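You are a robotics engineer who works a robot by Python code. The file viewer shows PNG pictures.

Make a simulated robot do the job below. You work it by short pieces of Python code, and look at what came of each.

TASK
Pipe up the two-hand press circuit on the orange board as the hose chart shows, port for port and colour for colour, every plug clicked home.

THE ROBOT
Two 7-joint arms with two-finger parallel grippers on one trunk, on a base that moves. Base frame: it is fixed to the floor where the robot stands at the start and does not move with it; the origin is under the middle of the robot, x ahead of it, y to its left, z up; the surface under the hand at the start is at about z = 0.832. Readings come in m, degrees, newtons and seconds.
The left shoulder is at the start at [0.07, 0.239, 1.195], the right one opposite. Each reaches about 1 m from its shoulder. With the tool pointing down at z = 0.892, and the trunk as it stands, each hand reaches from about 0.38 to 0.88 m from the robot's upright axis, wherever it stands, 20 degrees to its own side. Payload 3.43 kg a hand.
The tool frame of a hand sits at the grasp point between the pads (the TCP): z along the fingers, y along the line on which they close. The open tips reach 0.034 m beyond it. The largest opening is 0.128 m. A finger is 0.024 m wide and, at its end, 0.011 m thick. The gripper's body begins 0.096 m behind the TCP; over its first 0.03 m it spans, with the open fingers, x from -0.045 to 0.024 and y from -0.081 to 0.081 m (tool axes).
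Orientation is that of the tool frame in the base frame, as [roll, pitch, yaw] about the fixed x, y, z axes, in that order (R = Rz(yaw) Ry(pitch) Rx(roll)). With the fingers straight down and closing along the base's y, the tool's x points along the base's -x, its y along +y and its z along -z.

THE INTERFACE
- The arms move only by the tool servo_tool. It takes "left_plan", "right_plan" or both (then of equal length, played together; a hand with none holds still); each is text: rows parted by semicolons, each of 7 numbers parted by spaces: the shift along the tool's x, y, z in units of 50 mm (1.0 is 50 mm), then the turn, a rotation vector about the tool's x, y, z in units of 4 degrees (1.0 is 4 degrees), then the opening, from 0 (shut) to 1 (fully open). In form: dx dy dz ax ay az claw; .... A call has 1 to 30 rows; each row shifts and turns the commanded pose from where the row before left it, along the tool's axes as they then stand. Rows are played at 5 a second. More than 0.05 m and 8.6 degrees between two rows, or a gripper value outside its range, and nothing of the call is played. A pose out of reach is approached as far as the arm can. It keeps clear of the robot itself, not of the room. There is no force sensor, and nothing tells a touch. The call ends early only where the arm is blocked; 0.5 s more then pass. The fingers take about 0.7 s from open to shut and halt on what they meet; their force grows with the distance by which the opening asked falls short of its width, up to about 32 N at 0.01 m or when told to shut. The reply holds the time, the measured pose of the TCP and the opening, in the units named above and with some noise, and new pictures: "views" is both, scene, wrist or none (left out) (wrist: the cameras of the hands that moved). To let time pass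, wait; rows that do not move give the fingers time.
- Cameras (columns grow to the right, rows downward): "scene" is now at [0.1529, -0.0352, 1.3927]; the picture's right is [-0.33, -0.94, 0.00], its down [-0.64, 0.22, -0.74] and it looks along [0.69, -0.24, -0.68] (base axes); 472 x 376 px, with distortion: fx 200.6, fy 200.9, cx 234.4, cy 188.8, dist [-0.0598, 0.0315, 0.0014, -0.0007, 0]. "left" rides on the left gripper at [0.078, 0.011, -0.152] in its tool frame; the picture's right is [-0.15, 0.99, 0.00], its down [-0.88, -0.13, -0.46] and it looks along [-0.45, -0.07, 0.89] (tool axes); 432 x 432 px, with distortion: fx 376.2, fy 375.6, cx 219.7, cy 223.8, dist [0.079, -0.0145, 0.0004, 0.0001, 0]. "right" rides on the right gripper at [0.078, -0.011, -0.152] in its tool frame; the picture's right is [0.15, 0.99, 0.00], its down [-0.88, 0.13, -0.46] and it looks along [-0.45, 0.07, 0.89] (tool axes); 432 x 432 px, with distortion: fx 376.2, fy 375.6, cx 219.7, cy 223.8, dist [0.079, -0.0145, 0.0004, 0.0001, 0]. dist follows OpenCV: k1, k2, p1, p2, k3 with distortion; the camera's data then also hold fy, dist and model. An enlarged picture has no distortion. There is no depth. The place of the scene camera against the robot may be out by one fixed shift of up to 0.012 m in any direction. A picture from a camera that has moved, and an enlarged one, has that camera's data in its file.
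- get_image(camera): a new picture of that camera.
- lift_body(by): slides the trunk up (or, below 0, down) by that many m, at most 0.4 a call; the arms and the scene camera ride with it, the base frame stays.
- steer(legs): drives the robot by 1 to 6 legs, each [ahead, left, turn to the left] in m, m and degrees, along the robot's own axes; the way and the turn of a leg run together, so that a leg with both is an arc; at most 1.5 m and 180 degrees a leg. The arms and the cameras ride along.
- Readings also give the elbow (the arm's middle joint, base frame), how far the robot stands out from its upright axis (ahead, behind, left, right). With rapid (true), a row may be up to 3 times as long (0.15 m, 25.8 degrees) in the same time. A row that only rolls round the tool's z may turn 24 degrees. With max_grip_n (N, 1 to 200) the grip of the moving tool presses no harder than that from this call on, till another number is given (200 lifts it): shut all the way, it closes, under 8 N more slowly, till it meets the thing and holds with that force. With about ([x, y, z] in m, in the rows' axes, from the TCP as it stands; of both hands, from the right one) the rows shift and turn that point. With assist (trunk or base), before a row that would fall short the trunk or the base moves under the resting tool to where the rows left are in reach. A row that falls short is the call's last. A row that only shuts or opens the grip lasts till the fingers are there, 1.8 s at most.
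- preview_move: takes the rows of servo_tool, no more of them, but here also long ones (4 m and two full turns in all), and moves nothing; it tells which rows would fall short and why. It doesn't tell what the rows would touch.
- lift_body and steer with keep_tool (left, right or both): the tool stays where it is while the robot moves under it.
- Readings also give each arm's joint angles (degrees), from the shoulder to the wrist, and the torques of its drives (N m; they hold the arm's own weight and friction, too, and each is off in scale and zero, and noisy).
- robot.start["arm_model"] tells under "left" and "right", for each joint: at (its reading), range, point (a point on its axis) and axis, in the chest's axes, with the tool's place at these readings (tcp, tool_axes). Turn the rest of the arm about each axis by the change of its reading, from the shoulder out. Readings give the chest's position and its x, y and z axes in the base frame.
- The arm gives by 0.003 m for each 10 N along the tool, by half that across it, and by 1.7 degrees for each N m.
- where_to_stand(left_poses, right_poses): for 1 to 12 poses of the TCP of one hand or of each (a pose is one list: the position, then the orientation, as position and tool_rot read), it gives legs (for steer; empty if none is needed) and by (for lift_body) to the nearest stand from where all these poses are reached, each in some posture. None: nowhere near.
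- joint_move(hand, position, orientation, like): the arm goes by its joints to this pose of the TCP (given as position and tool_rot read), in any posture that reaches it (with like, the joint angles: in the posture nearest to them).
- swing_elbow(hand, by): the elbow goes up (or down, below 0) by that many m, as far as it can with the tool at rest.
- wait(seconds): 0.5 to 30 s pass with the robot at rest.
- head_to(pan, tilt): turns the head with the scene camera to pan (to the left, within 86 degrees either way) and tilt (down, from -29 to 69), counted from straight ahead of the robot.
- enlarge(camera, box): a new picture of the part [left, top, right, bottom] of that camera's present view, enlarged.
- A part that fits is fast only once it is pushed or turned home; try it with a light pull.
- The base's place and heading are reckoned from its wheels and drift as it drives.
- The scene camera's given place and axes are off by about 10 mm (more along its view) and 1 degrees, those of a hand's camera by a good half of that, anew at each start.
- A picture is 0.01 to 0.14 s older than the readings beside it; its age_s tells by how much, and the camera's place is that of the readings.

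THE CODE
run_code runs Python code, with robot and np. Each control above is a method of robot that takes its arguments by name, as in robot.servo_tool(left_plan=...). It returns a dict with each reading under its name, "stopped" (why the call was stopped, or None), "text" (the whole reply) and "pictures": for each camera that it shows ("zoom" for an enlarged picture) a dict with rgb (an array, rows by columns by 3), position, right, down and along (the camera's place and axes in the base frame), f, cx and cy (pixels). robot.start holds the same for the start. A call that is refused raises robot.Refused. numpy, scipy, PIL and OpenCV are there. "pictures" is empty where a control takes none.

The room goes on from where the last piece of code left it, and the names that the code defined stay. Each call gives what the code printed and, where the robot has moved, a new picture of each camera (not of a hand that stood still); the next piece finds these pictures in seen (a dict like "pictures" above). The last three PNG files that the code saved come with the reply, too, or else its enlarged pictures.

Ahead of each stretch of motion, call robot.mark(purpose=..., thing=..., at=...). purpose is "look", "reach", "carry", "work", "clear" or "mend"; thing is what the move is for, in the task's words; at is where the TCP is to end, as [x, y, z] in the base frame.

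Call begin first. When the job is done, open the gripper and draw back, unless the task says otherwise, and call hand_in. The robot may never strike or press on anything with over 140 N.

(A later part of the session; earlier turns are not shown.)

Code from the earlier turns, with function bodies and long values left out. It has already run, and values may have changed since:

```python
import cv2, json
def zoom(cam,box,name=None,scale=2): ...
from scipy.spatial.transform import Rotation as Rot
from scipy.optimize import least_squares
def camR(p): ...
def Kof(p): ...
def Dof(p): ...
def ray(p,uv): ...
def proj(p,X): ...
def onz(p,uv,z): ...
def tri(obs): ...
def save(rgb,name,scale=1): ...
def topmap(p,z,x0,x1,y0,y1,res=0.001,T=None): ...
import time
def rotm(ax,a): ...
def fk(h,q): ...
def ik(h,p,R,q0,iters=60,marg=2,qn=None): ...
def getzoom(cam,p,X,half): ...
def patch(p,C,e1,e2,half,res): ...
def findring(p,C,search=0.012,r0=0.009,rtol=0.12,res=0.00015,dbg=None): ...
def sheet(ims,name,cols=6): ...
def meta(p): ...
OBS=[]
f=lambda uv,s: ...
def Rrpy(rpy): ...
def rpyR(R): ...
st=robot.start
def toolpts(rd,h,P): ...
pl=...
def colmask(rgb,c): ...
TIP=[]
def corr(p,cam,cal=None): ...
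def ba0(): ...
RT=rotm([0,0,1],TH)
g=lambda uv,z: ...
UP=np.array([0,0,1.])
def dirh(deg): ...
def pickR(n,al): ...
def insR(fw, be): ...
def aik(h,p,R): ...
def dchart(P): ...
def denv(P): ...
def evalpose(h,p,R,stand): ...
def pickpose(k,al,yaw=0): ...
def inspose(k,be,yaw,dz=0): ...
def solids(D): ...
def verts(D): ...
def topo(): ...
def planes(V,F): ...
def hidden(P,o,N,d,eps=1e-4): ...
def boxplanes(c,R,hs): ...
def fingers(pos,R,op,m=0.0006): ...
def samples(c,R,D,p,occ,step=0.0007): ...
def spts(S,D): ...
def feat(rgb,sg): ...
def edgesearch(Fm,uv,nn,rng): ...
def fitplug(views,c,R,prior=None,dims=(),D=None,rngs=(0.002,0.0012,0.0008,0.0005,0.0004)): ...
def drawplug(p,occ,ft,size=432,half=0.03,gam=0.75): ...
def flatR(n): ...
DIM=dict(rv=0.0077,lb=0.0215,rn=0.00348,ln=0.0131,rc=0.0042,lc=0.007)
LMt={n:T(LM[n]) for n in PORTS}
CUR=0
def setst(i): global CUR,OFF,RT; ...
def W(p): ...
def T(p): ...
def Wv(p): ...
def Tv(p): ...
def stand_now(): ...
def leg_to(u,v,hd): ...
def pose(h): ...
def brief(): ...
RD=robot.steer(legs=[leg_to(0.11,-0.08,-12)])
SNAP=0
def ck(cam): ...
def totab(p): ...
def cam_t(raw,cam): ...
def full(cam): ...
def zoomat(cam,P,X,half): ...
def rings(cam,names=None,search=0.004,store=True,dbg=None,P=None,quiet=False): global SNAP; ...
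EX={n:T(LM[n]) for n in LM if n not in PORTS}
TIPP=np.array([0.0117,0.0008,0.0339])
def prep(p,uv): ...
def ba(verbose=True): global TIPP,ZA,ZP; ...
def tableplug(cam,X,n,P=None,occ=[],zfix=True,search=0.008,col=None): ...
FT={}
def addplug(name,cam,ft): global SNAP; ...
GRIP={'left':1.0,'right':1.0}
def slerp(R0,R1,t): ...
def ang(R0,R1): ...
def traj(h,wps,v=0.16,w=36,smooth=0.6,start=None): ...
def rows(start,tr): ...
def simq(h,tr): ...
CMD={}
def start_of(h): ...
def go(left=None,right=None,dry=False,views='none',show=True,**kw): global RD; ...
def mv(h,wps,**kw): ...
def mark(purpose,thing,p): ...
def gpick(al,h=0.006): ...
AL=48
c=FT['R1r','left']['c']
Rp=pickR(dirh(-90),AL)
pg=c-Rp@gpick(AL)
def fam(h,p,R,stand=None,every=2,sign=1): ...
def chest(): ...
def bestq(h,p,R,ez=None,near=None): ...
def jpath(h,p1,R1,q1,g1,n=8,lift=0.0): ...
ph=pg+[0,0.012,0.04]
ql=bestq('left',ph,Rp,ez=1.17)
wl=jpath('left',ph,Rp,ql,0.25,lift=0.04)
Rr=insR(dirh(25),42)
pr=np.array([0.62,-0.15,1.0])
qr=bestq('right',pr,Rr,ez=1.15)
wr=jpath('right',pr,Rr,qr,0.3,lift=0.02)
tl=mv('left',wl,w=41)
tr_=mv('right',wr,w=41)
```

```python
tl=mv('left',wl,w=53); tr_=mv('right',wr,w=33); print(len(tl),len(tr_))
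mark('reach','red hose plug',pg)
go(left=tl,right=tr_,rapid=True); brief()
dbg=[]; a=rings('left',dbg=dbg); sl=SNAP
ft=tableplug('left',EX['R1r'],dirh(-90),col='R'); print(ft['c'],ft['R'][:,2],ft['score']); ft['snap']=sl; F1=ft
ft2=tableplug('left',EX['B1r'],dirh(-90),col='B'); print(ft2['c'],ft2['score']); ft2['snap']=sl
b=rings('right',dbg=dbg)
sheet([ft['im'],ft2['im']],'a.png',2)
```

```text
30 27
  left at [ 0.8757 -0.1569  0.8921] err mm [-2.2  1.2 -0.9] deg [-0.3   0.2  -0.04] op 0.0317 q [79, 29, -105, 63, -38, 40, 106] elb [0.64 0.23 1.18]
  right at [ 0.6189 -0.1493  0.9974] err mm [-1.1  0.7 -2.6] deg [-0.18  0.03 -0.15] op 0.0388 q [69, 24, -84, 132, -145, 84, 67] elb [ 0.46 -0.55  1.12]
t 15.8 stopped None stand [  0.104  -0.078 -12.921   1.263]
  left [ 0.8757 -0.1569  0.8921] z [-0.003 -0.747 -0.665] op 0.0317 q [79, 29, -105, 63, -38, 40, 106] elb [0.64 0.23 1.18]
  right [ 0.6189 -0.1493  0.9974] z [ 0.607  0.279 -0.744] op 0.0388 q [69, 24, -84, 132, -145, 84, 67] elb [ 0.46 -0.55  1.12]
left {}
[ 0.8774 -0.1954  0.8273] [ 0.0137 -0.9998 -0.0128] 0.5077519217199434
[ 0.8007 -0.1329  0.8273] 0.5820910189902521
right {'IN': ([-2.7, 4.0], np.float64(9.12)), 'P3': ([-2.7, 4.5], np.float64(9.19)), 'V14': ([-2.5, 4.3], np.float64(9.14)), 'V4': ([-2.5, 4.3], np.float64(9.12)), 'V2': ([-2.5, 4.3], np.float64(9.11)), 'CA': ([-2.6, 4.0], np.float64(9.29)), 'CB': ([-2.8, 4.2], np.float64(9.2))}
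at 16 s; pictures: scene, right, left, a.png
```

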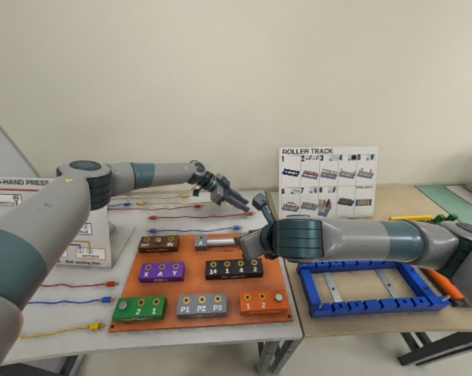

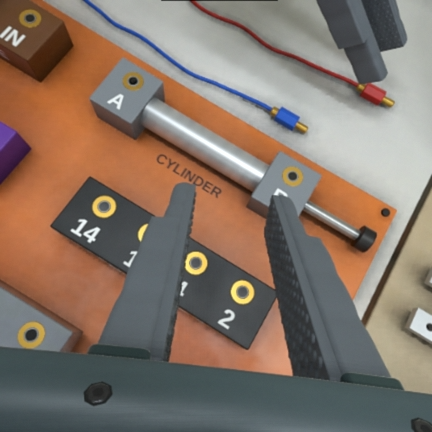

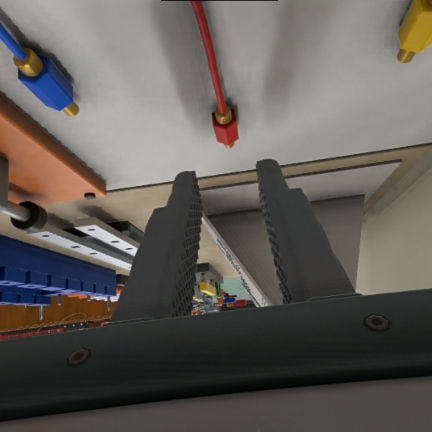

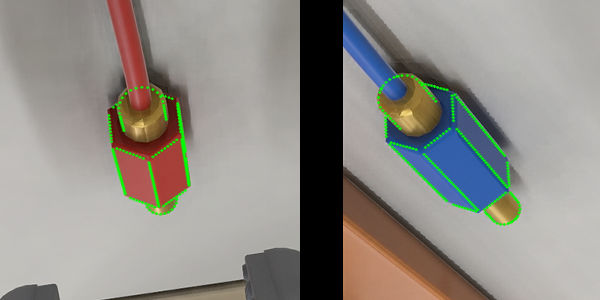

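```python
addplug('R1r','left',F1); addplug('B1r','left',ft2); sr=SNAP
for k in ('R1r','B1r'):
    ft=tableplug('right',EX[k],dirh(-90),col=k[0]); ft['snap']=sr; print(k,ft['c'],ft['score']); addplug(k,'right',ft)
ba(); print(EX['R1r'],EX['B1r'])
a=rings('right',store=False); b=rings('scene')
ims=[]
for k in ('R1r','B1r'):
    ft=tableplug('left',EX[k],dirh(-90),col=k[0],zfix=False); print(k,ft['c'],ft['score'],ft['sd']); ims.append(ft['im'])
sheet(ims,'a.png',2); brief()
```

```text
R1r [ 0.8738 -0.1898  0.8273] 0.5318687922999802
B1r [ 0.7981 -0.1277  0.8273] 0.5627244427276415
scene [-0.19  0.11  0.18] [-1.  13.   7.6] sd [0.09 0.1  0.06] [1.  0.9 0.7]
left [-0.22 -0.37  0.43] [-4.1  5.  -7.4] sd [0.11 0.12 0.09] [0.5 0.5 0.7]
right [ 0.9  -0.8   0.29] [-5.  -5.4 -2. ] sd [0.07 0.12 0.08] [0.5 0.3 0.7]
scene1 [-0.18  0.11  0.15] [ 0.5 12.1  8.5] sd [0.1  0.1  0.08] [1.3 1.2 1.3]
stn -38.06485344000095 [-0.0009 -0.0012] g [0.8655 0.8281 0.0118 0.0011 0.0339] sd [0.9555 0.4718 0.1248 0.2324 0.4367] rms 0.19541687532545407 max 0.5616326587909133 snap max 0.1155327707568074 0.002904720248289871
[ 0.877  -0.1941  0.8281] [ 0.8006 -0.1318  0.8281]
right {'IN': ([-2.0, 2.9], np.float64(9.11)), 'P3': ([-2.0, 2.9], np.float64(9.16)), 'V14': ([-2.0, 2.9], np.float64(9.12)), 'V4': ([-2.0, 2.9], np.float64(9.1)), 'V2': ([-2.0, 2.9], np.float64(9.09)), 'CA': ([-2.1, 2.9], np.float64(9.28)), 'CB': ([-2.1, 3.0], np.float64(9.2))}
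scene {'OUT': ([0.3, -0.6], np.float64(9.2)), 'IN': ([0.3, -0.6], np.float64(9.13)), 'X': ([0.2, -0.6], np.float64(9.19)), 'A': ([0.1, -0.7], np.float64(9.18)), 'Y': ([0.1, -0.7], np.float64(9.18)), 'L2': ([0.1, -0.7], np.float64(9.21)), 'L1': ([0.1, -0.6], np.float64(9.16)), 'P1': ([0.1, -0.7], np.float64(9.02)), 'P2': ([0.1, -0.7], np.float64(9.03)), 'P3': ([0.1, -0.7], np.float64(9.03)), 'V14': ([0.0, -0.8], np.float64(9.25)), 'V1': ([0.1, -0.8], np.float64(9.25)), 'V4': ([-0.0, -0.9], np.float64(9.28)), 'V2': ([-0.1, -0.8], np.float64(9.28)), 'R1': ([0.0, -0.7], np.float64(9.0)), 'R2': ([-0.1, -0.7], np.float64(8.99)), 'CA': ([-0.1, -0.8], np.float64(9.32))}
R1r [ 0.8772 -0.1937  0.8284] 0.5199823734527496 [0.     0.0008 0.0004 0.2451 0.3773 0.1535]
B1r [ 0.803 -0.128  0.831] 0.47565514990328356 [0.0003 0.0004 0.0003 0.2396 0.4317 0.2018]
t 15.8 stopped None stand [  0.104  -0.08  -12.835   1.263]
  left [ 0.8753 -0.1576  0.8921] z [-0.002 -0.747 -0.665] op 0.0317 q [79, 29, -105, 63, -38, 40, 106] elb [0.64 0.23 1.18]
  right [ 0.6185 -0.1504  0.9974] z [ 0.606  0.28  -0.744] op 0.0388 q [69, 24, -84, 132, -145, 84, 67] elb [ 0.46 -0.55  1.12]
at 16 s; pictures: a.png
```

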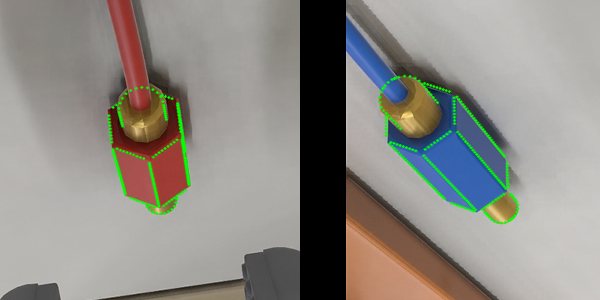

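```python
import inspect
ims=[]
for h in ('left','right'):
    P=full(h); p,R=pose(h); op=RD[h+'_opening']
    raw=robot.get_image(camera=h)['pictures'][h]; print(h,'cam in tool (nominal)',(raw['position']-RD[h+'_position'])@Rrpy(RD[h+'_tool_rot']),camR(raw)@Rrpy(RD[h+'_tool_rot']))
    pts=p+np.array([[sx*TIPP[0],sy*(op/2+TIPP[1]),TIPP[2]] for sx in (-1,1) for sy in (-1,1)])@R.T
    z=zoomat(h,P,pts,10); im=cv2.resize((255*(z['rgb']/255.)**0.6).astype(np.uint8),None,fx=1.5,fy=1.5)
    for q in proj(z,pts): cv2.circle(im,(int(q[0]*1.5),int(q[1]*1.5)),2,(255,0,0),-1)
    ims.append(im)
sheet(ims,'a.png',2)
_ls=least_squares
def least_squares_lin(*a,**k): k['loss']='linear'; return _ls(*a,**k)
least_squares=least_squares_lin; ba(); least_squares=_ls
a=rings('right',store=False)
```

```text
left cam in tool (nominal) [ 0.0761  0.0117 -0.1528] [[-0.1457  0.9893  0.0007]
 [-0.8819 -0.1297 -0.4531]
 [-0.4483 -0.0666  0.8915]]
right cam in tool (nominal) [ 0.0765 -0.0119 -0.1552] [[ 0.1482  0.9889  0.0021]
 [-0.8788  0.1326 -0.4584]
 [-0.4535  0.0661  0.8888]]
scene [-0.21  0.17  0.18] [-1.5 12.8  7.1] sd [0.08 0.08 0.05] [0.8 0.8 0.6]
left [-0.21 -0.24  0.51] [-4.7  5.1 -8.4] sd [0.1  0.11 0.08] [0.5 0.5 0.6]
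right [ 0.91 -0.76  0.33] [-5.  -5.3 -2.9] sd [0.06 0.08 0.07] [0.3 0.3 0.6]
scene1 [-0.21  0.15  0.15] [-1.7 11.8  7.7] sd [0.08 0.08 0.07] [1.  1.  1.1]
stn -38.09164331307632 [0.0002 0.0002] g [0.8666 0.8282 0.0119 0.0014 0.034 ] sd [0.7764 0.4351 0.1029 0.1799 0.4095] rms 0.3156896921403454 max 1.6117321102746442 snap max 0.1422904017882597 0.0008647577800630083
right {'IN': ([-1.2, 1.3], np.float64(9.11)), 'P3': ([-1.2, 1.2], np.float64(9.14)), 'V14': ([-1.2, 1.2], np.float64(9.12)), 'V4': ([-1.2, 1.2], np.float64(9.09)), 'V2': ([-1.2, 1.2], np.float64(9.09)), 'CA': ([-1.3, 1.1], np.float64(9.28)), 'CB': ([-1.3, 1.3], np.float64(9.19))}
at 16 s; pictures: a.png
```

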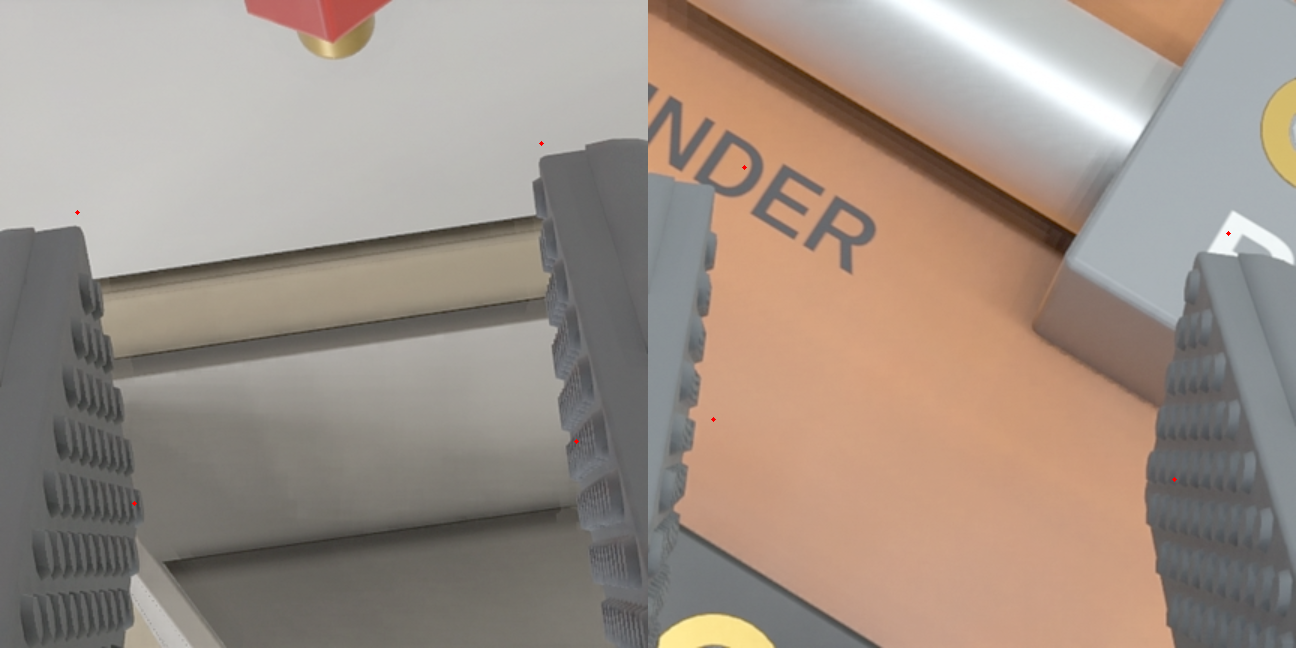

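```python
old=RD
for i in range(2):
    RD=robot.wait(seconds=0.5)
    for h in ('left','right'):
        raw=robot.get_image(camera=h)['pictures'][h]
        print(h,RD[h+'_position'],np.subtract(RD[h+'_position'],old[h+'_position'])*1000,RD[h+'_tool_rot'],'cam in tool',(raw['position']-RD[h+'_position'])@Rrpy(RD[h+'_tool_rot']),raw['position'],raw['along'])
for h in ('left','right'):
    print('start',(st['pictures'][h]['position']-st[h+'_position'])@Rrpy(st[h+'_tool_rot']),camR(st['pictures'][h])@Rrpy(st[h+'_tool_rot']))
print([ (o['snap'],o['cam'],o['p']['position']) for o in OBS if o['name'] in('CB','R1r')])
a=rings('right',store=False)
```

```text
left [0.5909, -0.665, 0.8921] [-0.1  0.   0. ] [-179.7, 48.3, 52.2] cam in tool [ 0.076   0.0117 -0.1528] [ 0.7017 -0.5426  0.937 ] [-0.6469 -0.7177 -0.2581]
right [0.3932, -0.5016, 0.9984] [-0.1 -0.6  1. ] [179.8, -41.9, -13.0] cam in tool [ 0.0772 -0.0134 -0.1535] [ 0.3525 -0.4779  1.1642] [ 0.233  -0.1256 -0.9643]
left [0.591, -0.6649, 0.8921] [0.  0.1 0. ] [-179.7, 48.1, 52.3] cam in tool [ 0.0765  0.0119 -0.1525] [ 0.7017 -0.5425  0.9369] [-0.6469 -0.7177 -0.258 ]
right [0.3933, -0.5016, 0.9985] [ 0.  -0.6  1.1] [179.8, -41.9, -13.0] cam in tool [ 0.0771 -0.0134 -0.1535] [ 0.3525 -0.4779  1.1642] [ 0.2331 -0.1256 -0.9643]
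start [ 0.0784  0.0118 -0.1526] [[-0.1468  0.9891 -0.001 ]
 [-0.8787 -0.1308 -0.4591]
 [-0.4542 -0.0666  0.8884]]
start [ 0.0776 -0.0092 -0.1538] [[ 0.1461  0.9892  0.002 ]
 [-0.8798  0.1308 -0.457 ]
 [-0.4523  0.065   0.8895]]
[('scene', 'scene', array([ 0.1529, -0.0352,  1.3927])), (1, 'left', array([ 0.3877, -0.4025,  1.2859])), (2, 'scene1', array([ 0.148 , -0.2422,  1.4678])), (1, 'left', array([ 0.3877, -0.4025,  1.2859])), (2, 'scene1', array([ 0.148 , -0.2422,  1.4678])), (4, 'right', array([ 0.3506, -0.4784,  1.164 ])), (3, 'left', array([ 0.7018, -0.5426,  0.9369])), (4, 'right', array([ 0.3506, -0.4784,  1.164 ]))]
right {'IN': ([-0.5, 2.1], np.float64(9.1)), 'P3': ([-0.5, 1.9], np.float64(9.14)), 'V14': ([-0.5, 2.0], np.float64(9.12)), 'V4': ([-0.4, 2.0], np.float64(9.1)), 'V2': ([-0.4, 2.0], np.float64(9.09)), 'CA': ([-0.6, 2.0], np.float64(9.28)), 'CB': ([-0.5, 2.0], np.float64(9.2))}
at 17 s; pictures: scene, 215_zoom.png, 216_zoom.png, 217_zoom.png
```

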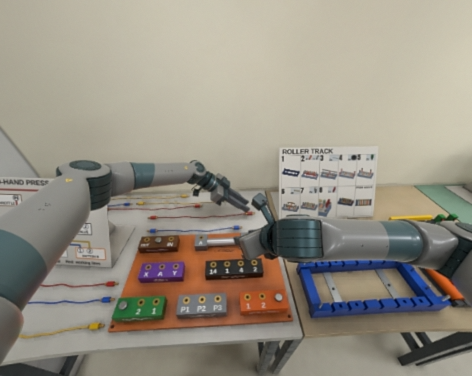

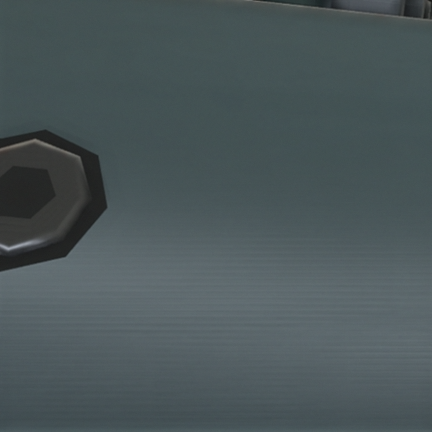

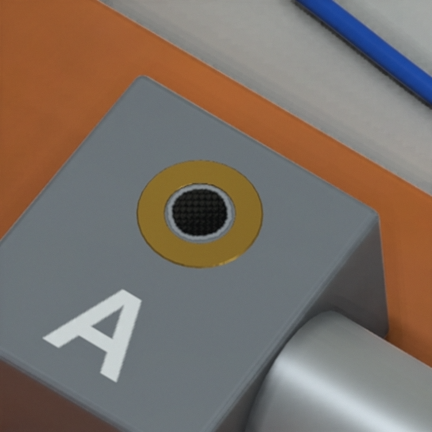

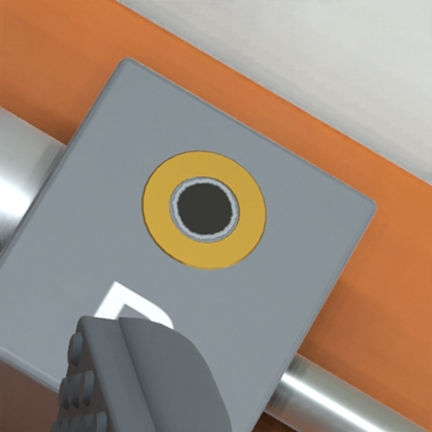

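```python
MNT={}
for h,s in (('left',1),('right',-1)):
    al=np.array([-0.452,-s*0.0665,0.8895]); al/=np.linalg.norm(al); ri=np.cross(al,[0,0,-1.])*1.0; ri=ri/np.linalg.norm(ri)*np.sign(ri[1]); MNT[h]=(np.array([0.078,s*0.0113,-0.1525]),np.array([ri,np.cross(al,ri),al])); print(MNT[h])
def toolfromcam(h,raw):
    U,_,Vt=np.linalg.svd(camR(raw)); R=(U@Vt).T@MNT[h][1]; return np.array(raw['position'])-R@MNT[h][0],R
def pose(h):
    p,R=toolfromcam(h,robot.get_image(camera=h)['pictures'][h]); return T(p),RT.T@R
for t in TIP:
    h='left' if np.linalg.norm(t['pos']-st['left_position'])<0.01 else 'right'; t['pos'],t['R']=toolfromcam(h,st['pictures'][h])
OBS[:]=[o for o in OBS if o['snap']!=4]
a=rings('right',search=0.006,quiet=True); sr=SNAP
for k in ('R1r','B1r'):
    ft=tableplug('right',EX[k],dirh(-90),col=k[0]); ft['snap']=sr; addplug(k,'right',ft)
def bal():
    global least_squares
    least_squares=least_squares_lin
    try: ba()
    finally: least_squares=_ls
bal(); a=rings('right',store=False); b=rings('scene',store=False)
print(EX['R1r']); print({k:v[:2].round(4).tolist() for k,v in LMt.items()})
ims=[]
for h in ('left','right'):
    P=full(h); p,R=pose(h); op=RD[h+'_opening']; print(h,p,T(RD[h+'_position'])-p)
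    pts=p+np.array([[sx*TIPP[0],sy*(op/2+TIPP[1]),TIPP[2]] for sx in (-1,1) for sy in (-1,1)])@R.T
    z=zoomat(h,P,pts,10); im=(255*(z['rgb']/255.)**0.6).astype(np.uint8)
    for q in proj(z,pts): cv2.circle(im,(int(q[0]),int(q[1])),2,(255,0,0),-1)
    ims.append(im)
sheet(ims,'a.png',2)
```

```text
(array([ 0.078 ,  0.0113, -0.1525]), array([[-0.1456,  0.9893, -0.    ],
       [-0.8801, -0.1295, -0.4569],
       [-0.452 , -0.0665,  0.8895]]))
(array([ 0.078 , -0.0113, -0.1525]), array([[ 0.1456,  0.9893,  0.    ],
       [-0.8801,  0.1295, -0.4569],
       [-0.452 ,  0.0665,  0.8895]]))
scene [-0.2   0.2   0.13] [-3.  12.6  7.8] sd [0.08 0.08 0.05] [0.8 0.8 0.6]
left [-0.24 -0.31  0.47] [-3.9  5.  -8. ] sd [0.1  0.11 0.08] [0.5 0.5 0.6]
right [ 0.91 -0.77  0.31] [-3.4 -4.4 -2.5] sd [0.06 0.08 0.07] [0.3 0.3 0.6]
scene1 [-0.2   0.17  0.12] [-1.4 11.6  8.3] sd [0.08 0.08 0.07] [1.  1.  1.1]
stn -38.08701355062106 [-0.0005 -0.0022] g [0.8664 0.8282 0.0118 0.0012 0.0342] sd [0.7761 0.4348 0.1025 0.1798 0.4096] rms 0.2532800166688027 max 1.155170600887756 snap max 0.09499209056774724 0.000593073117116354
right {'IN': ([-1.2, 0.6], np.float64(9.09)), 'P3': ([-1.0, 0.6], np.float64(9.13)), 'V14': ([-1.0, 0.7], np.float64(9.1)), 'V4': ([-1.0, 0.7], np.float64(9.08)), 'V2': ([-0.9, 0.8], np.float64(9.07)), 'CA': ([-1.2, 0.5], np.float64(9.27)), 'CB': ([-1.1, 0.8], np.float64(9.19))}
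scene {'OUT': ([0.2, -0.4], np.float64(9.16)), 'IN': ([0.3, -0.2], np.float64(9.12)), 'X': ([0.1, -0.3], np.float64(9.17)), 'A': ([0.1, -0.4], np.float64(9.18)), 'Y': ([0.1, -0.4], np.float64(9.17)), 'L2': ([0.0, -0.5], np.float64(9.21)), 'L1': ([0.1, -0.3], np.float64(9.14)), 'P1': ([0.1, -0.3], np.float64(9.0)), 'P2': ([0.1, -0.3], np.float64(9.02)), 'P3': ([0.1, -0.3], np.float64(9.02)), 'V14': ([0.1, -0.4], np.float64(9.25)), 'V1': ([0.2, -0.5], np.float64(9.24)), 'V4': ([0.1, -0.5], np.float64(9.26)), 'V2': ([0.0, -0.4], np.float64(9.27)), 'R1': ([0.1, -0.4], np.float64(8.99)), 'R2': ([0.0, -0.3], np.float64(8.98)), 'CA': ([-0.1, -0.4], np.float64(9.29))}
[ 0.8765 -0.1926  0.8282]
{'OUT': [0.7276, 0.1971], 'IN': [0.7277, 0.1094], 'X': [0.6178, 0.1621], 'A': [0.6179, 0.1182], 'Y': [0.618, 0.0743], 'L2': [0.5111, 0.1531], 'L1': [0.5112, 0.1112], 'P1': [0.5113, 0.0274], 'P2': [0.5113, -0.0166], 'P3': [0.5114, -0.0605], 'V14': [0.6181, -0.0455], 'V1': [0.6182, -0.0894], 'V4': [0.6182, -0.1332], 'V2': [0.6183, -0.1772], 'R1': [0.5115, -0.1443], 'R2': [0.5116, -0.1863], 'CA': [0.7278, 0.0016], 'CB': [0.728, -0.164]}
left [ 0.8747 -0.1577  0.893 ] [-0.0003  0.001  -0.0009]
right [ 0.6157 -0.149   0.9985] [ 0.0024 -0.0011 -0.    ]
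at 17 s; pictures: a.png
```

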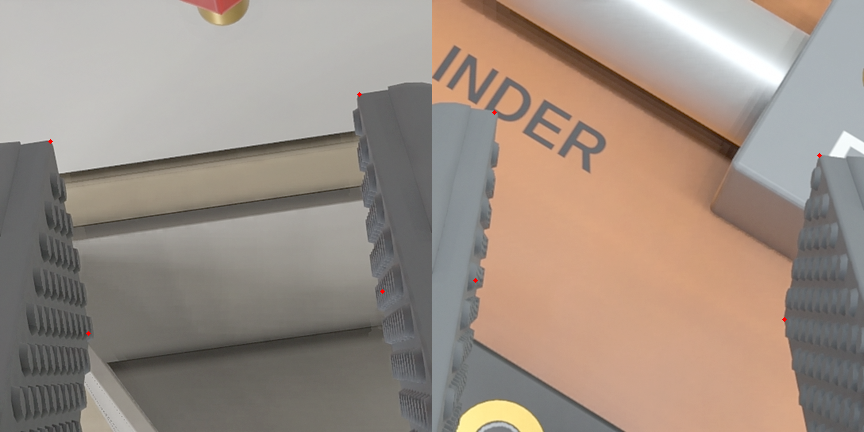

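```python
def sync(*hs):
    for h in hs or ('left','right'): CMD[h]=pose(h)
def settle(t=0.5):
    global RD
    RD=robot.wait(seconds=t)
def intool(h,ft,pr=None):
    p,R=pr or pose(h); c=(ft['c']-p)@R; d=R.T@ft['R'][:,2]
    return c,d,'c %s alpha %.1f side %.1f roll %.1f score %.2f'%((c*1000).round(1),np.degrees(np.arctan2(d[2],-d[0])),np.degrees(np.arcsin(d[1])),(np.degrees(np.arctan2(R[:,1]@ft['R'][:,1],R[:,1]@ft['R'][:,0])))%60,ft['score'])
ft=tableplug('left',EX['R1r'],dirh(-90),col='R'); c=ft['c']; print(c)
pg=c-Rp@gpick(AL); sync()
mark('reach','red hose plug',pg)
go(left=mv('left',[(pg+[0,0.002,0.008],Rp,0.22),(pg,Rp,0.2,0.4)],v=0.06)); settle()
p,R=pose('left'); print(p-pg)
occ=fingers(p,R,RD['left_opening'])
ft=tableplug('left',c,dirh(-90),occ=occ,zfix=False); print(ft['c'],intool('left',ft)[2],gpick(AL))
P=full('right'); ft2=tableplug('right',c,dirh(-90),occ=occ,P=P); 
sheet([ft['im'],ft2['im']],'a.png',2)
```

```text
[ 0.8771 -0.1926  0.8282]
  left at [ 0.8775 -0.169   0.8551] err mm [ 0.4 -0.5  1.2] deg [-0.02 -0.06 -0.12] op 0.0262 q [75, 25, -103, 56, -38, 41, 102] elb [0.64 0.21 1.15]
[ 0.0004 -0.0008  0.0012]
[ 0.8763 -0.1894  0.8285] c [ 6.3 -1.2 32.8] alpha 48.8 side 0.5 roll 32.3 score 0.52 [0.003 0.    0.035]
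at 20 s; pictures: scene, left, a.png
```

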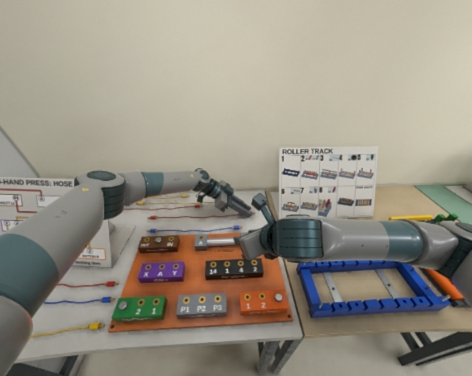

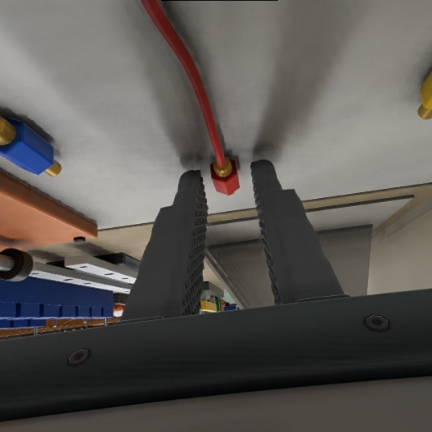

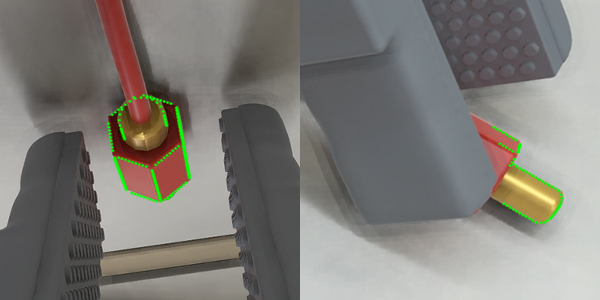

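```python
print(ft2['c'])
sync('left'); p0=pose('left')[0]
pg2=np.array([0.8765,-0.1915,0.8277])-Rp@gpick(AL)
go(left=mv('left',[(pg2,Rp,0.2,0.2)],smooth=0.2)+[(pg2,Rp,0.0)]*4); settle()
p,R=pose('left'); print(p-pg2,p-p0,RD['left_opening'])
def heldfit(h,al,c0,other=None,show=None,roll0=(30,0,15,45),hold=True):
    p,R=pose(h); occ=fingers(p,R,max(RD[h+'_opening'],0.0125)); X=p+R@c0; views=[]
    for cam in [h]+(other or []):
        P=full(cam); dep=(X-P['position'])@P['along']; views.append((zoomat(cam,P,X,max(36 if cam!='scene' else 32,P['f']*0.026/dep)),occ))
    a=np.radians(al); d=R@[-np.cos(a),0,np.sin(a)]; y=R[:,1]; R0=np.c_[y,np.cross(d,y),d]
    pr=lambda c,Rq:[((c-p)@y)/0.0003,(Rq[:,2]@y)/0.015]
    fts=[fitplug(views,X,R0@rotm([0,0,1],np.radians(r)),prior=pr if hold else None) for r in roll0]
    ft=max(fts,key=lambda f:f['score']); ft['ims']=[drawplug(z,o,ft,400,half=0.022) for z,o in views]; ft['views']=views; ft['ct'],ft['dt'],s=intool(h,ft,(p,R)); ft['pr']=(p,R); print(h,s,'sd',(ft['sd'][:3]*1000).round(2),ft['sd'][3:].round(2))
    return ft
ft=heldfit('left',AL,gpick(AL),roll0=(30,)); ft2=heldfit('left',AL,gpick(AL),other=['right'],roll0=(30,))
sheet(ft['ims']+ft2['ims'],'a.png',3)
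```

```text
[ 0.8753 -0.1916  0.8282]
  left at [ 0.8766 -0.1669  0.8529] err mm [ 0.1  0.6 -0.5] deg [0.25 0.08 0.23] op 0.0141 q [75, 26, -104, 57, -38, 40, 102] elb [0.64 0.21 1.16]
[ 0.0001  0.0005 -0.0005] [-0.0009  0.0023 -0.0022] 0.0141
left c [ 4.9  0.1 30.3] alpha 49.7 side 0.3 roll 29.0 score 0.57 sd [0.05 1.01 0.37] [0.29 0.46 0.24]
left c [ 2.6 -0.1 36.2] alpha 48.8 side -0.0 roll 28.8 score 0.49 sd [0.04 0.06 0.05] [0.23 0.43 0.18]
at 22 s; pictures: scene, left, a.png
```

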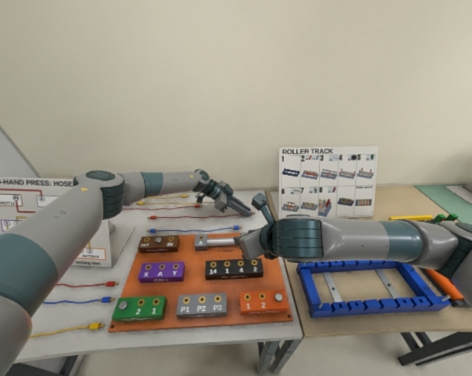

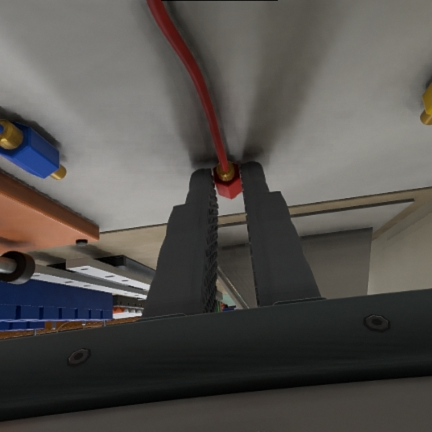

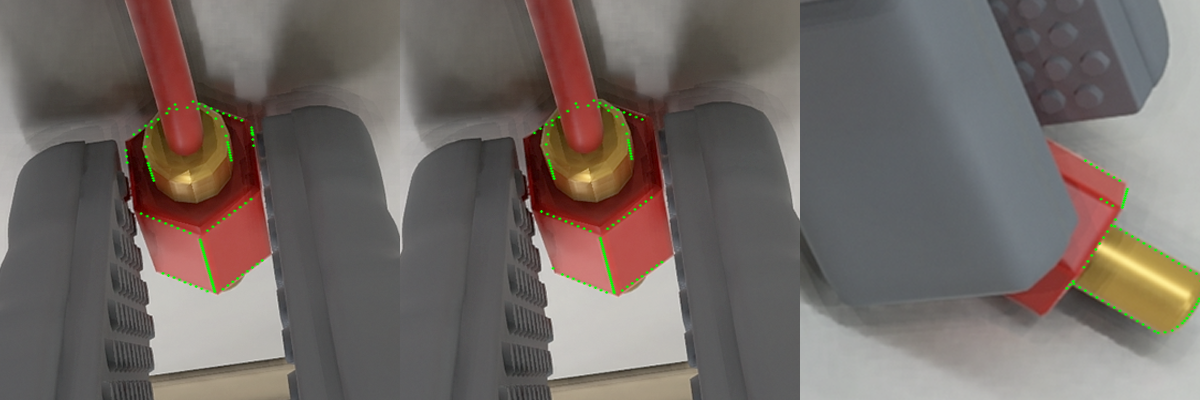

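```python
HELD={'left':dict(ct=ft2['ct'],dt=ft2['dt'])}
sync('left'); p0,R0=start_of('left')
Rt=pickR(dirh(-68),AL); ptop=np.array([0.78,-0.02,1.385])
tl=mv('left',[(p0+[0,0.005,0.04],R0,0,0.5),([0.875,-0.02,1.16],R0,0),([0.87,0.0,1.31],slerp(R0,Rt,0.4),0),(ptop,Rt,0,1.0)],v=0.17,smooth=1.2)
go(left=tl,dry=True)
mark('carry','red hose',ptop)
go(left=tl)
ims=[]
for i in range(6):
    z=robot.enlarge(camera='scene',box=[130,60,290,260])['pictures']['zoom']; ims.append(z['rgb'][:,86:386]); settle()
sheet(ims,'a.png',3); print(RD['left_opening'])
```

```text
sim left ok True clear 0.081 end q [136, 50, -115, 95, -48, 53, 163] elbow [0.5  0.39 1.47]
  preview 27 rows: every row is in reach
  left at [ 0.779  -0.0182  1.3844] err mm [-1.   1.8 -0.6] deg [-0.3  -0.06 -0.32] op 0.0141 q [138, 51, -116, 97, -47, 53, 163] elb [0.5  0.4  1.47]
0.0141
at 32 s; pictures: scene, left, a.png
```

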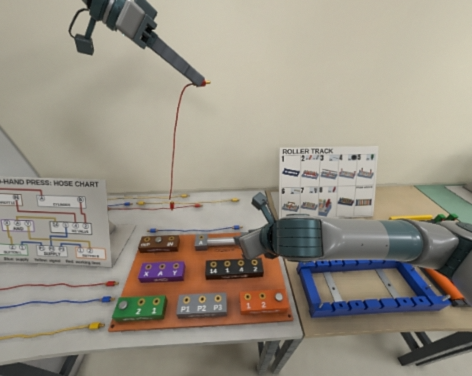

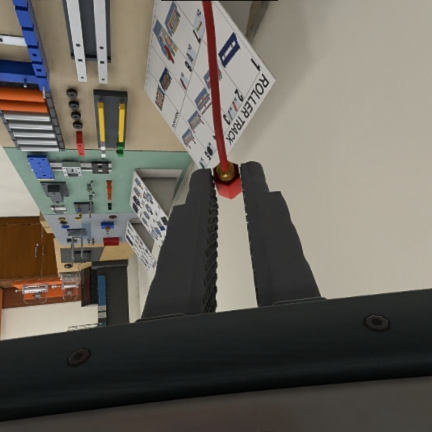

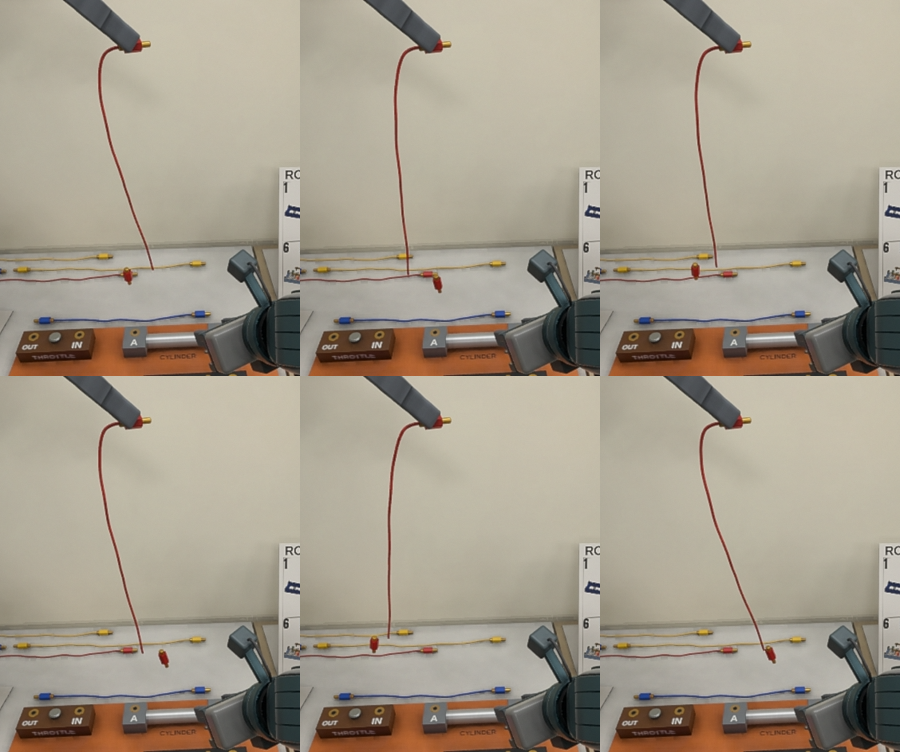

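```python
def blobs(z,col,dep,d=0.007):
    mk=colmask(z['rgb'],col).astype(np.uint8); k=max(3,int(z['f']*d/dep)); mk=cv2.morphologyEx(mk,cv2.MORPH_CLOSE,np.ones((3,3))); mk=cv2.morphologyEx(mk,cv2.MORPH_OPEN,cv2.getStructuringElement(cv2.MORPH_ELLIPSE,(k,k)))
    nn,lab,stt,cen=cv2.connectedComponentsWithStats(mk); return cen[1:],stt[1:,4]
tk=[]
for i in range(24):
    r=robot.enlarge(camera='scene',box=[140,175,215,235]); z=cam_t(r['pictures']['zoom'],'scene'); cen,ar=blobs(z,'R',0.7)
    j=np.argmax(ar); X=onz(z,cen[j],0.97); tk.append((RD['clock'],X[0],X[1])); settle()
print(np.array(tk).round(3)); save(z['rgb'],'a.png')
```

```text
[[32.3    0.799  0.079]
 [36.1    0.755 -0.049]
 [36.8    0.79   0.087]
 [37.4    0.768 -0.048]
 [38.1    0.771  0.068]
 [38.7    0.78  -0.025]
 [39.4    0.753  0.034]
 [40.     0.795  0.012]
 [40.7    0.743 -0.002]
 [41.3    0.8    0.044]
 [42.     0.75  -0.026]
 [42.6    0.787  0.058]
 [43.3    0.77  -0.029]
 [43.9    0.759  0.052]
 [44.5    0.793 -0.017]
 [45.2    0.742  0.034]
 [45.8    0.795  0.008]
 [46.5    0.741  0.01 ]
 [47.1    0.789  0.028]
 [47.8    0.758 -0.004]
 [48.4    0.766  0.036]
 [49.1    0.783 -0.011]
 [49.7    0.749  0.039]
 [50.4    0.8   -0.012]]
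at 51 s; pictures: scene, a.png
```

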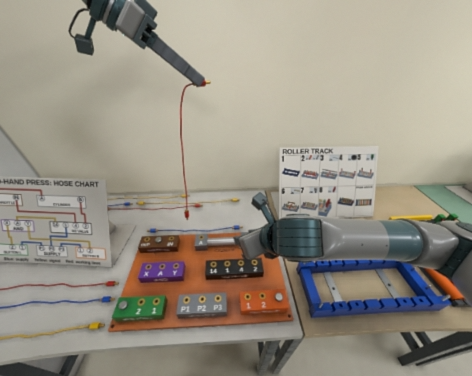

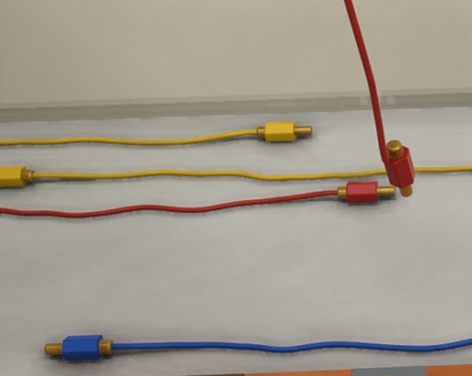

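```python
def track(col,X0,n=10,half=28,cam='scene'):
    P=full(cam); tk=[]
    for i in range(n):
        z=zoomat(cam,P,X0,half if cam=='scene' else 50); cen,ar=blobs(z,col,(X0-z['position'])@z['along'])
        if len(cen):
            j=np.argmin(np.linalg.norm(cen-proj(z,X0),axis=1)); tk.append(onz(z,cen[j],X0[2]))
        if i<n-1: settle()
    tk=np.array(tk); print('t',RD['clock'],'mid',((tk.max(0)+tk.min(0))/2).round(4),'amp mm',((tk.max(0)-tk.min(0))/2*1000).round(1)); return (tk.max(0)+tk.min(0))/2,(tk.max(0)-tk.min(0))/2,z
t0=time.time(); settle(30); print(time.time()-t0)
m,a,z=track('R',np.array([0.77,0.015,0.97]))
settle(30)
m,a,z=track('R',m); save(z['rgb'],'a.png')
```

```text
48.60298252105713
t 90.2 mid [0.7767 0.0171 0.97  ] amp mm [7.2 8.5 0. ]
t 126.2 mid [0.7837 0.0087 0.97  ] amp mm [0.2 0.1 0. ]
at 126 s; pictures: scene, a.png
```

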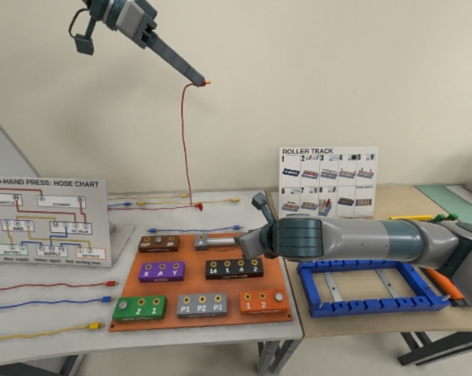

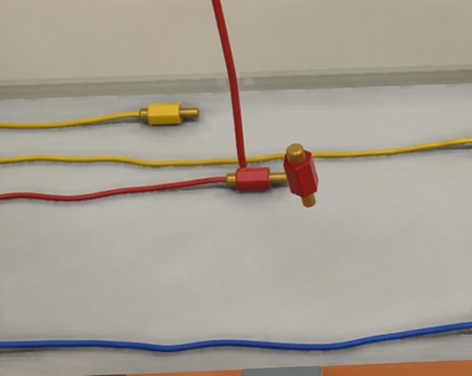

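```python
ims=[];tk=[]
for i in range(12):
    r=robot.enlarge(camera='scene',box=[150,180,220,236]); z=cam_t(r['pictures']['zoom'],'scene'); cen,ar=blobs(z,'R',0.7)
    j=np.argmax(ar); X=onz(z,cen[j],0.97); tk.append(np.r_[RD['clock'],X[:2],pose('left')[0],r['pictures']['zoom']['age_s']]); ims.append(cv2.resize(z['rgb'],None,fx=0.5,fy=0.5,interpolation=cv2.INTER_AREA)); settle()
print(np.array(tk).round(4)); sheet(ims,'a.png',4)
```

```text
[[126.2      0.7594   0.0469   0.7789  -0.0186   1.3843   0.103 ]
 [130.1      0.7835  -0.0207   0.7789  -0.0187   1.3843   0.099 ]
 [130.8      0.7591   0.0493   0.7788  -0.0187   1.3843   0.096 ]
 [131.6      0.7848  -0.0231   0.7789  -0.0187   1.3843   0.113 ]
 [132.3      0.7572   0.0567   0.7789  -0.0186   1.3842   0.106 ]
 [133.1      0.7884  -0.0304   0.7789  -0.0187   1.3842   0.102 ]
 [133.8      0.7569   0.0585   0.7789  -0.0187   1.3843   0.109 ]
 [134.6      0.7912  -0.036    0.7789  -0.0187   1.3843   0.102 ]
 [135.3      0.7557   0.0637   0.7789  -0.0186   1.3843   0.098 ]
 [136.2      0.7925  -0.0371   0.7789  -0.0187   1.3842   0.108 ]
 [136.9      0.7554   0.0634   0.7789  -0.0186   1.3843   0.115 ]
 [137.7      0.7918  -0.036    0.7789  -0.0187   1.3843   0.101 ]]
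at 138 s; pictures: scene, a.png
```

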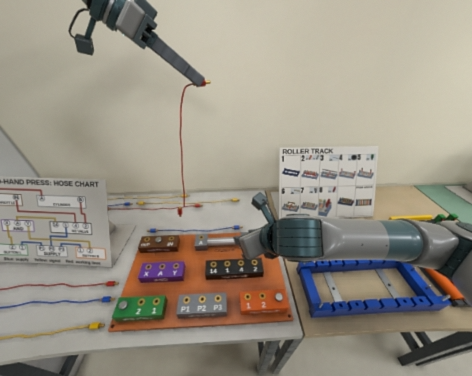

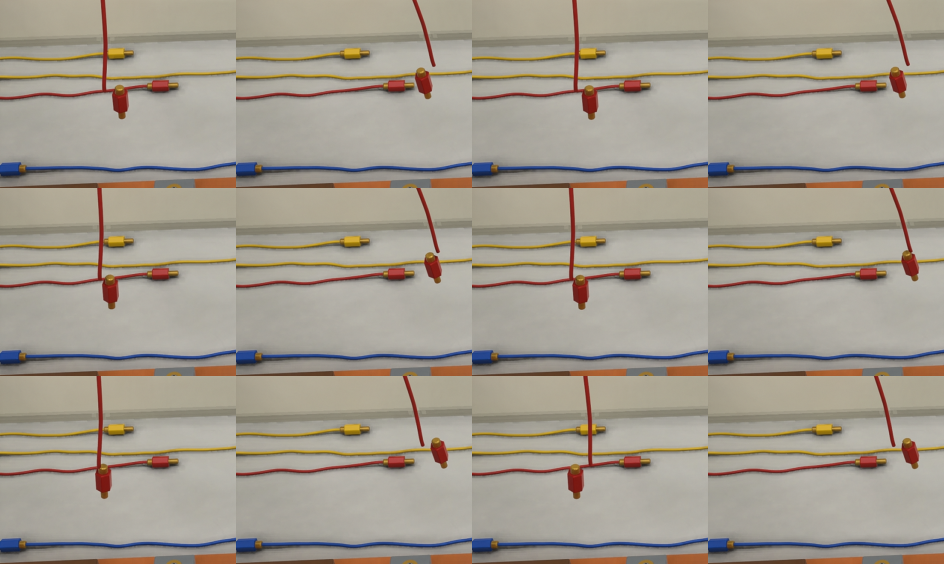

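```python
sync('left'); p0,R0=start_of('left')
p1=p0+[0.10,0.03,-0.112]; p2=p0+[0.10,0.03,-0.134]
tl=mv('left',[(p0+[0.10,0.03,-0.07],R0,0,1.0),(p1,R0,0,0.4),(p2,R0,0,2.2)],smooth=1.16)
mark('mend','red hose (swinging plug)',p2)
go(left=tl)
ims=[];P=full('scene')
for i in range(6):
    z=zoomat('scene',P,np.array([0.87,0.04,0.85]),32); ims.append(z['rgb']); settle()
sheet(ims,'a.png',3)
```

```text
left at [0.8774 0.0118 1.2506] err mm [-1.4  0.4  0.3] deg [ 0.04 -0.01  0.27] op 0.0141 q [122, 51, -117, 88, -47, 46, 147] elb [0.54 0.39 1.4 ]
at 151 s; pictures: scene, left, a.png
```

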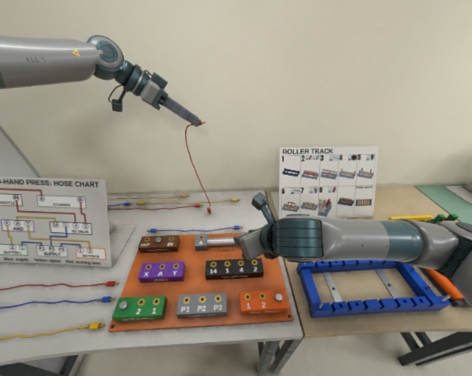

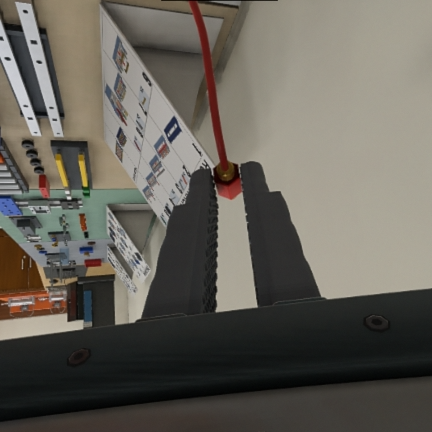

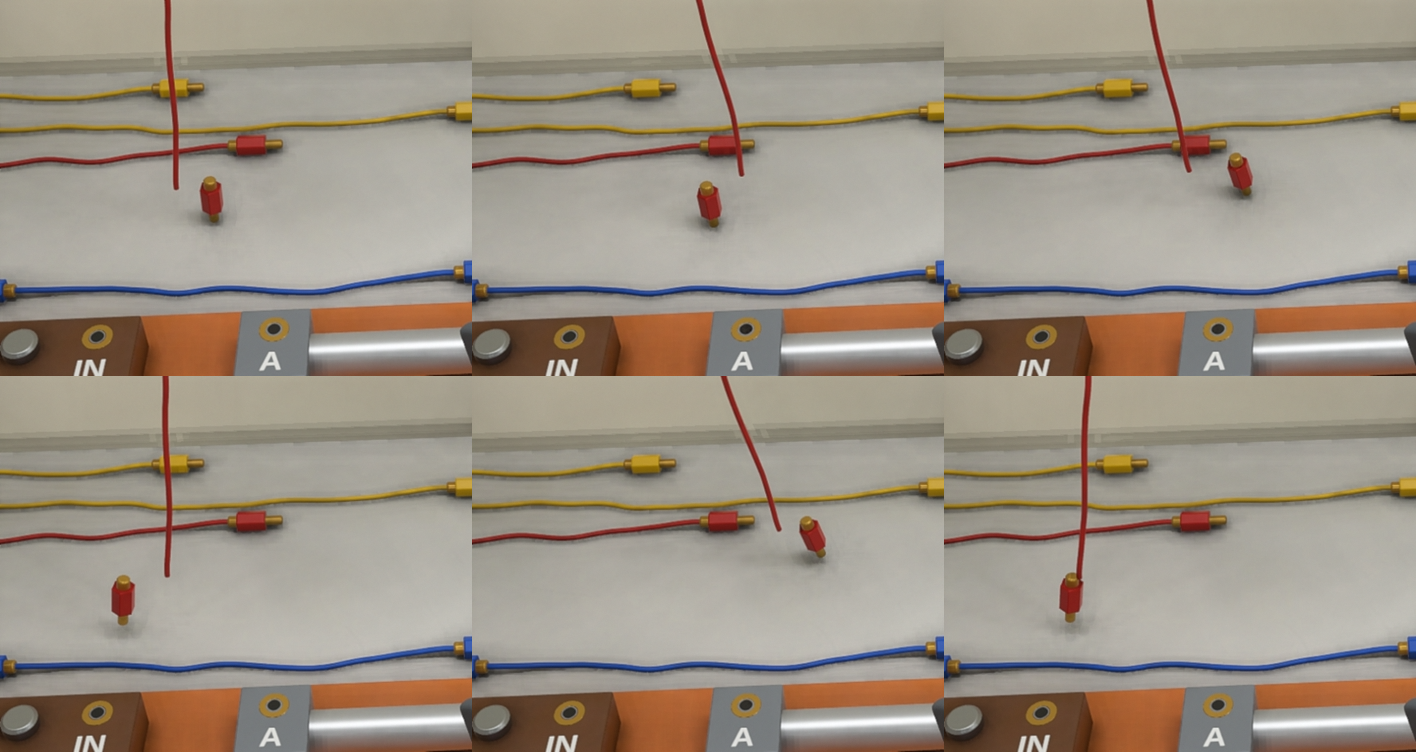

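```python
p0,R0=start_of('left')
go(left=mv('left',[(p0+[0,0,-0.006],R0,0,1.6)],smooth=0.4))
ims=[];P=full('scene')
for i in range(6):
    z=zoomat('scene',P,np.array([0.87,0.04,0.85]),32); ims.append(z['rgb'][90:300,90:380]); settle()
sheet(ims,'a.png',3)
```

```text
left at [0.8778 0.0111 1.244 ] err mm [-1.1 -0.2 -0.2] deg [0.11 0.14 0.32] op 0.0141 q [121, 51, -117, 88, -47, 46, 147] elb [0.54 0.39 1.4 ]
at 159 s; pictures: scene, left, a.png
```

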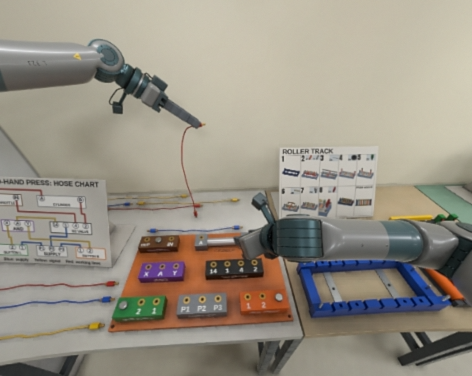

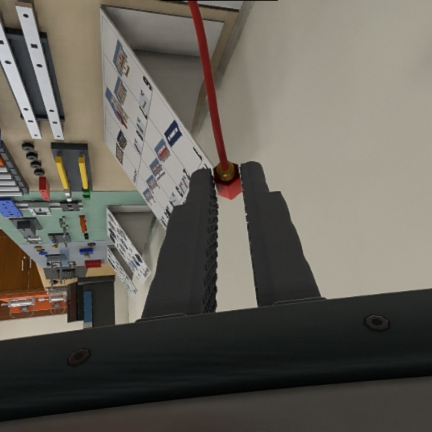

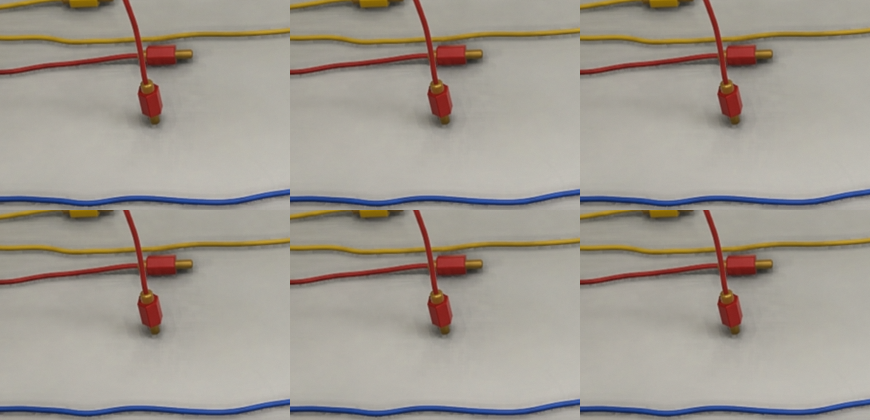

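```python
ZT=0.8212; LT=DIM['lb']/2+DIM['ln']
def axR(d,roll):
    e1=np.cross(d,[1.,0,0]); e1/=np.linalg.norm(e1); return np.c_[e1,np.cross(d,e1),d]@rotm([0,0,1],np.radians(roll))
def standfit(cams,X,col,d0=None,occ=[],ontable=True,rolls=(0,20,40),find=True,half=0.03):
    views=[]; X=np.array(X,float); d0=-UP if d0 is None else d0; obs=[]
    for cam in cams:
        P=full(cam); dep=(X-P['position'])@P['along']; z=zoomat(cam,P,X,max(36 if cam!='scene' else 32,P['f']*half/dep)); views.append((z,occ))
        if find:
            cen,ar=blobs(z,col,dep); uv=cen[np.argmin(np.linalg.norm(cen-proj(z,X),axis=1))]; obs.append((z,uv))
    if find: X=onz(obs[0][0],obs[0][1],X[2])
    pr=(lambda c,R:[((c+R[:,2]*(LT-0.002))[2]-0.002-ZT)/0.0007]) if ontable else None
    fts=[fitplug(views,X,axR(d0,r),prior=pr,rngs=(0.003,0.002,0.0012,0.0008,0.0005,0.0004)) for r in rolls]
    ft=max(fts,key=lambda f:f['score']); ft['ims']=[drawplug(z,o,ft,400) for z,o in views]; ft['views']=views
    d=ft['R'][:,2]; e=ft['R'][:,0]
    print('c',ft['c'],'d',d,'tilt %.1f'%np.degrees(np.arccos(-d[2])),'vertex azimuth %.1f'%(np.degrees(np.arctan2(e[1],e[0]))%60),'scores',[round(f['score'],2) for f in fts],'sd',(ft['sd'][:3]*1000).round(2),ft['sd'][3:].round(1))
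    return ft
z=zoomat('scene',full('scene'),np.array([0.87,0.04,0.85]),32); X=onz(z,(90+150,90+104),ZT+LT); print(X)
ft=standfit(['scene'],X,'R'); sheet(ft['ims'],'a.png',1)
print('left plug',pose('left')[0]+pose('left')[1]@HELD['left']['ct'])
```

```text
[0.8666 0.038  0.8451]
c [0.8712 0.0388 0.8449] d [ 0.0814 -0.0114 -0.9966] tilt 4.7 vertex azimuth 9.4 scores [np.float64(0.53), np.float64(0.56), np.float64(0.56)] sd [0.68 0.17 0.66] [0.5 0.8 1.5]
left plug [ 0.887  -0.0123  1.218 ]
at 159 s; pictures: a.png
```

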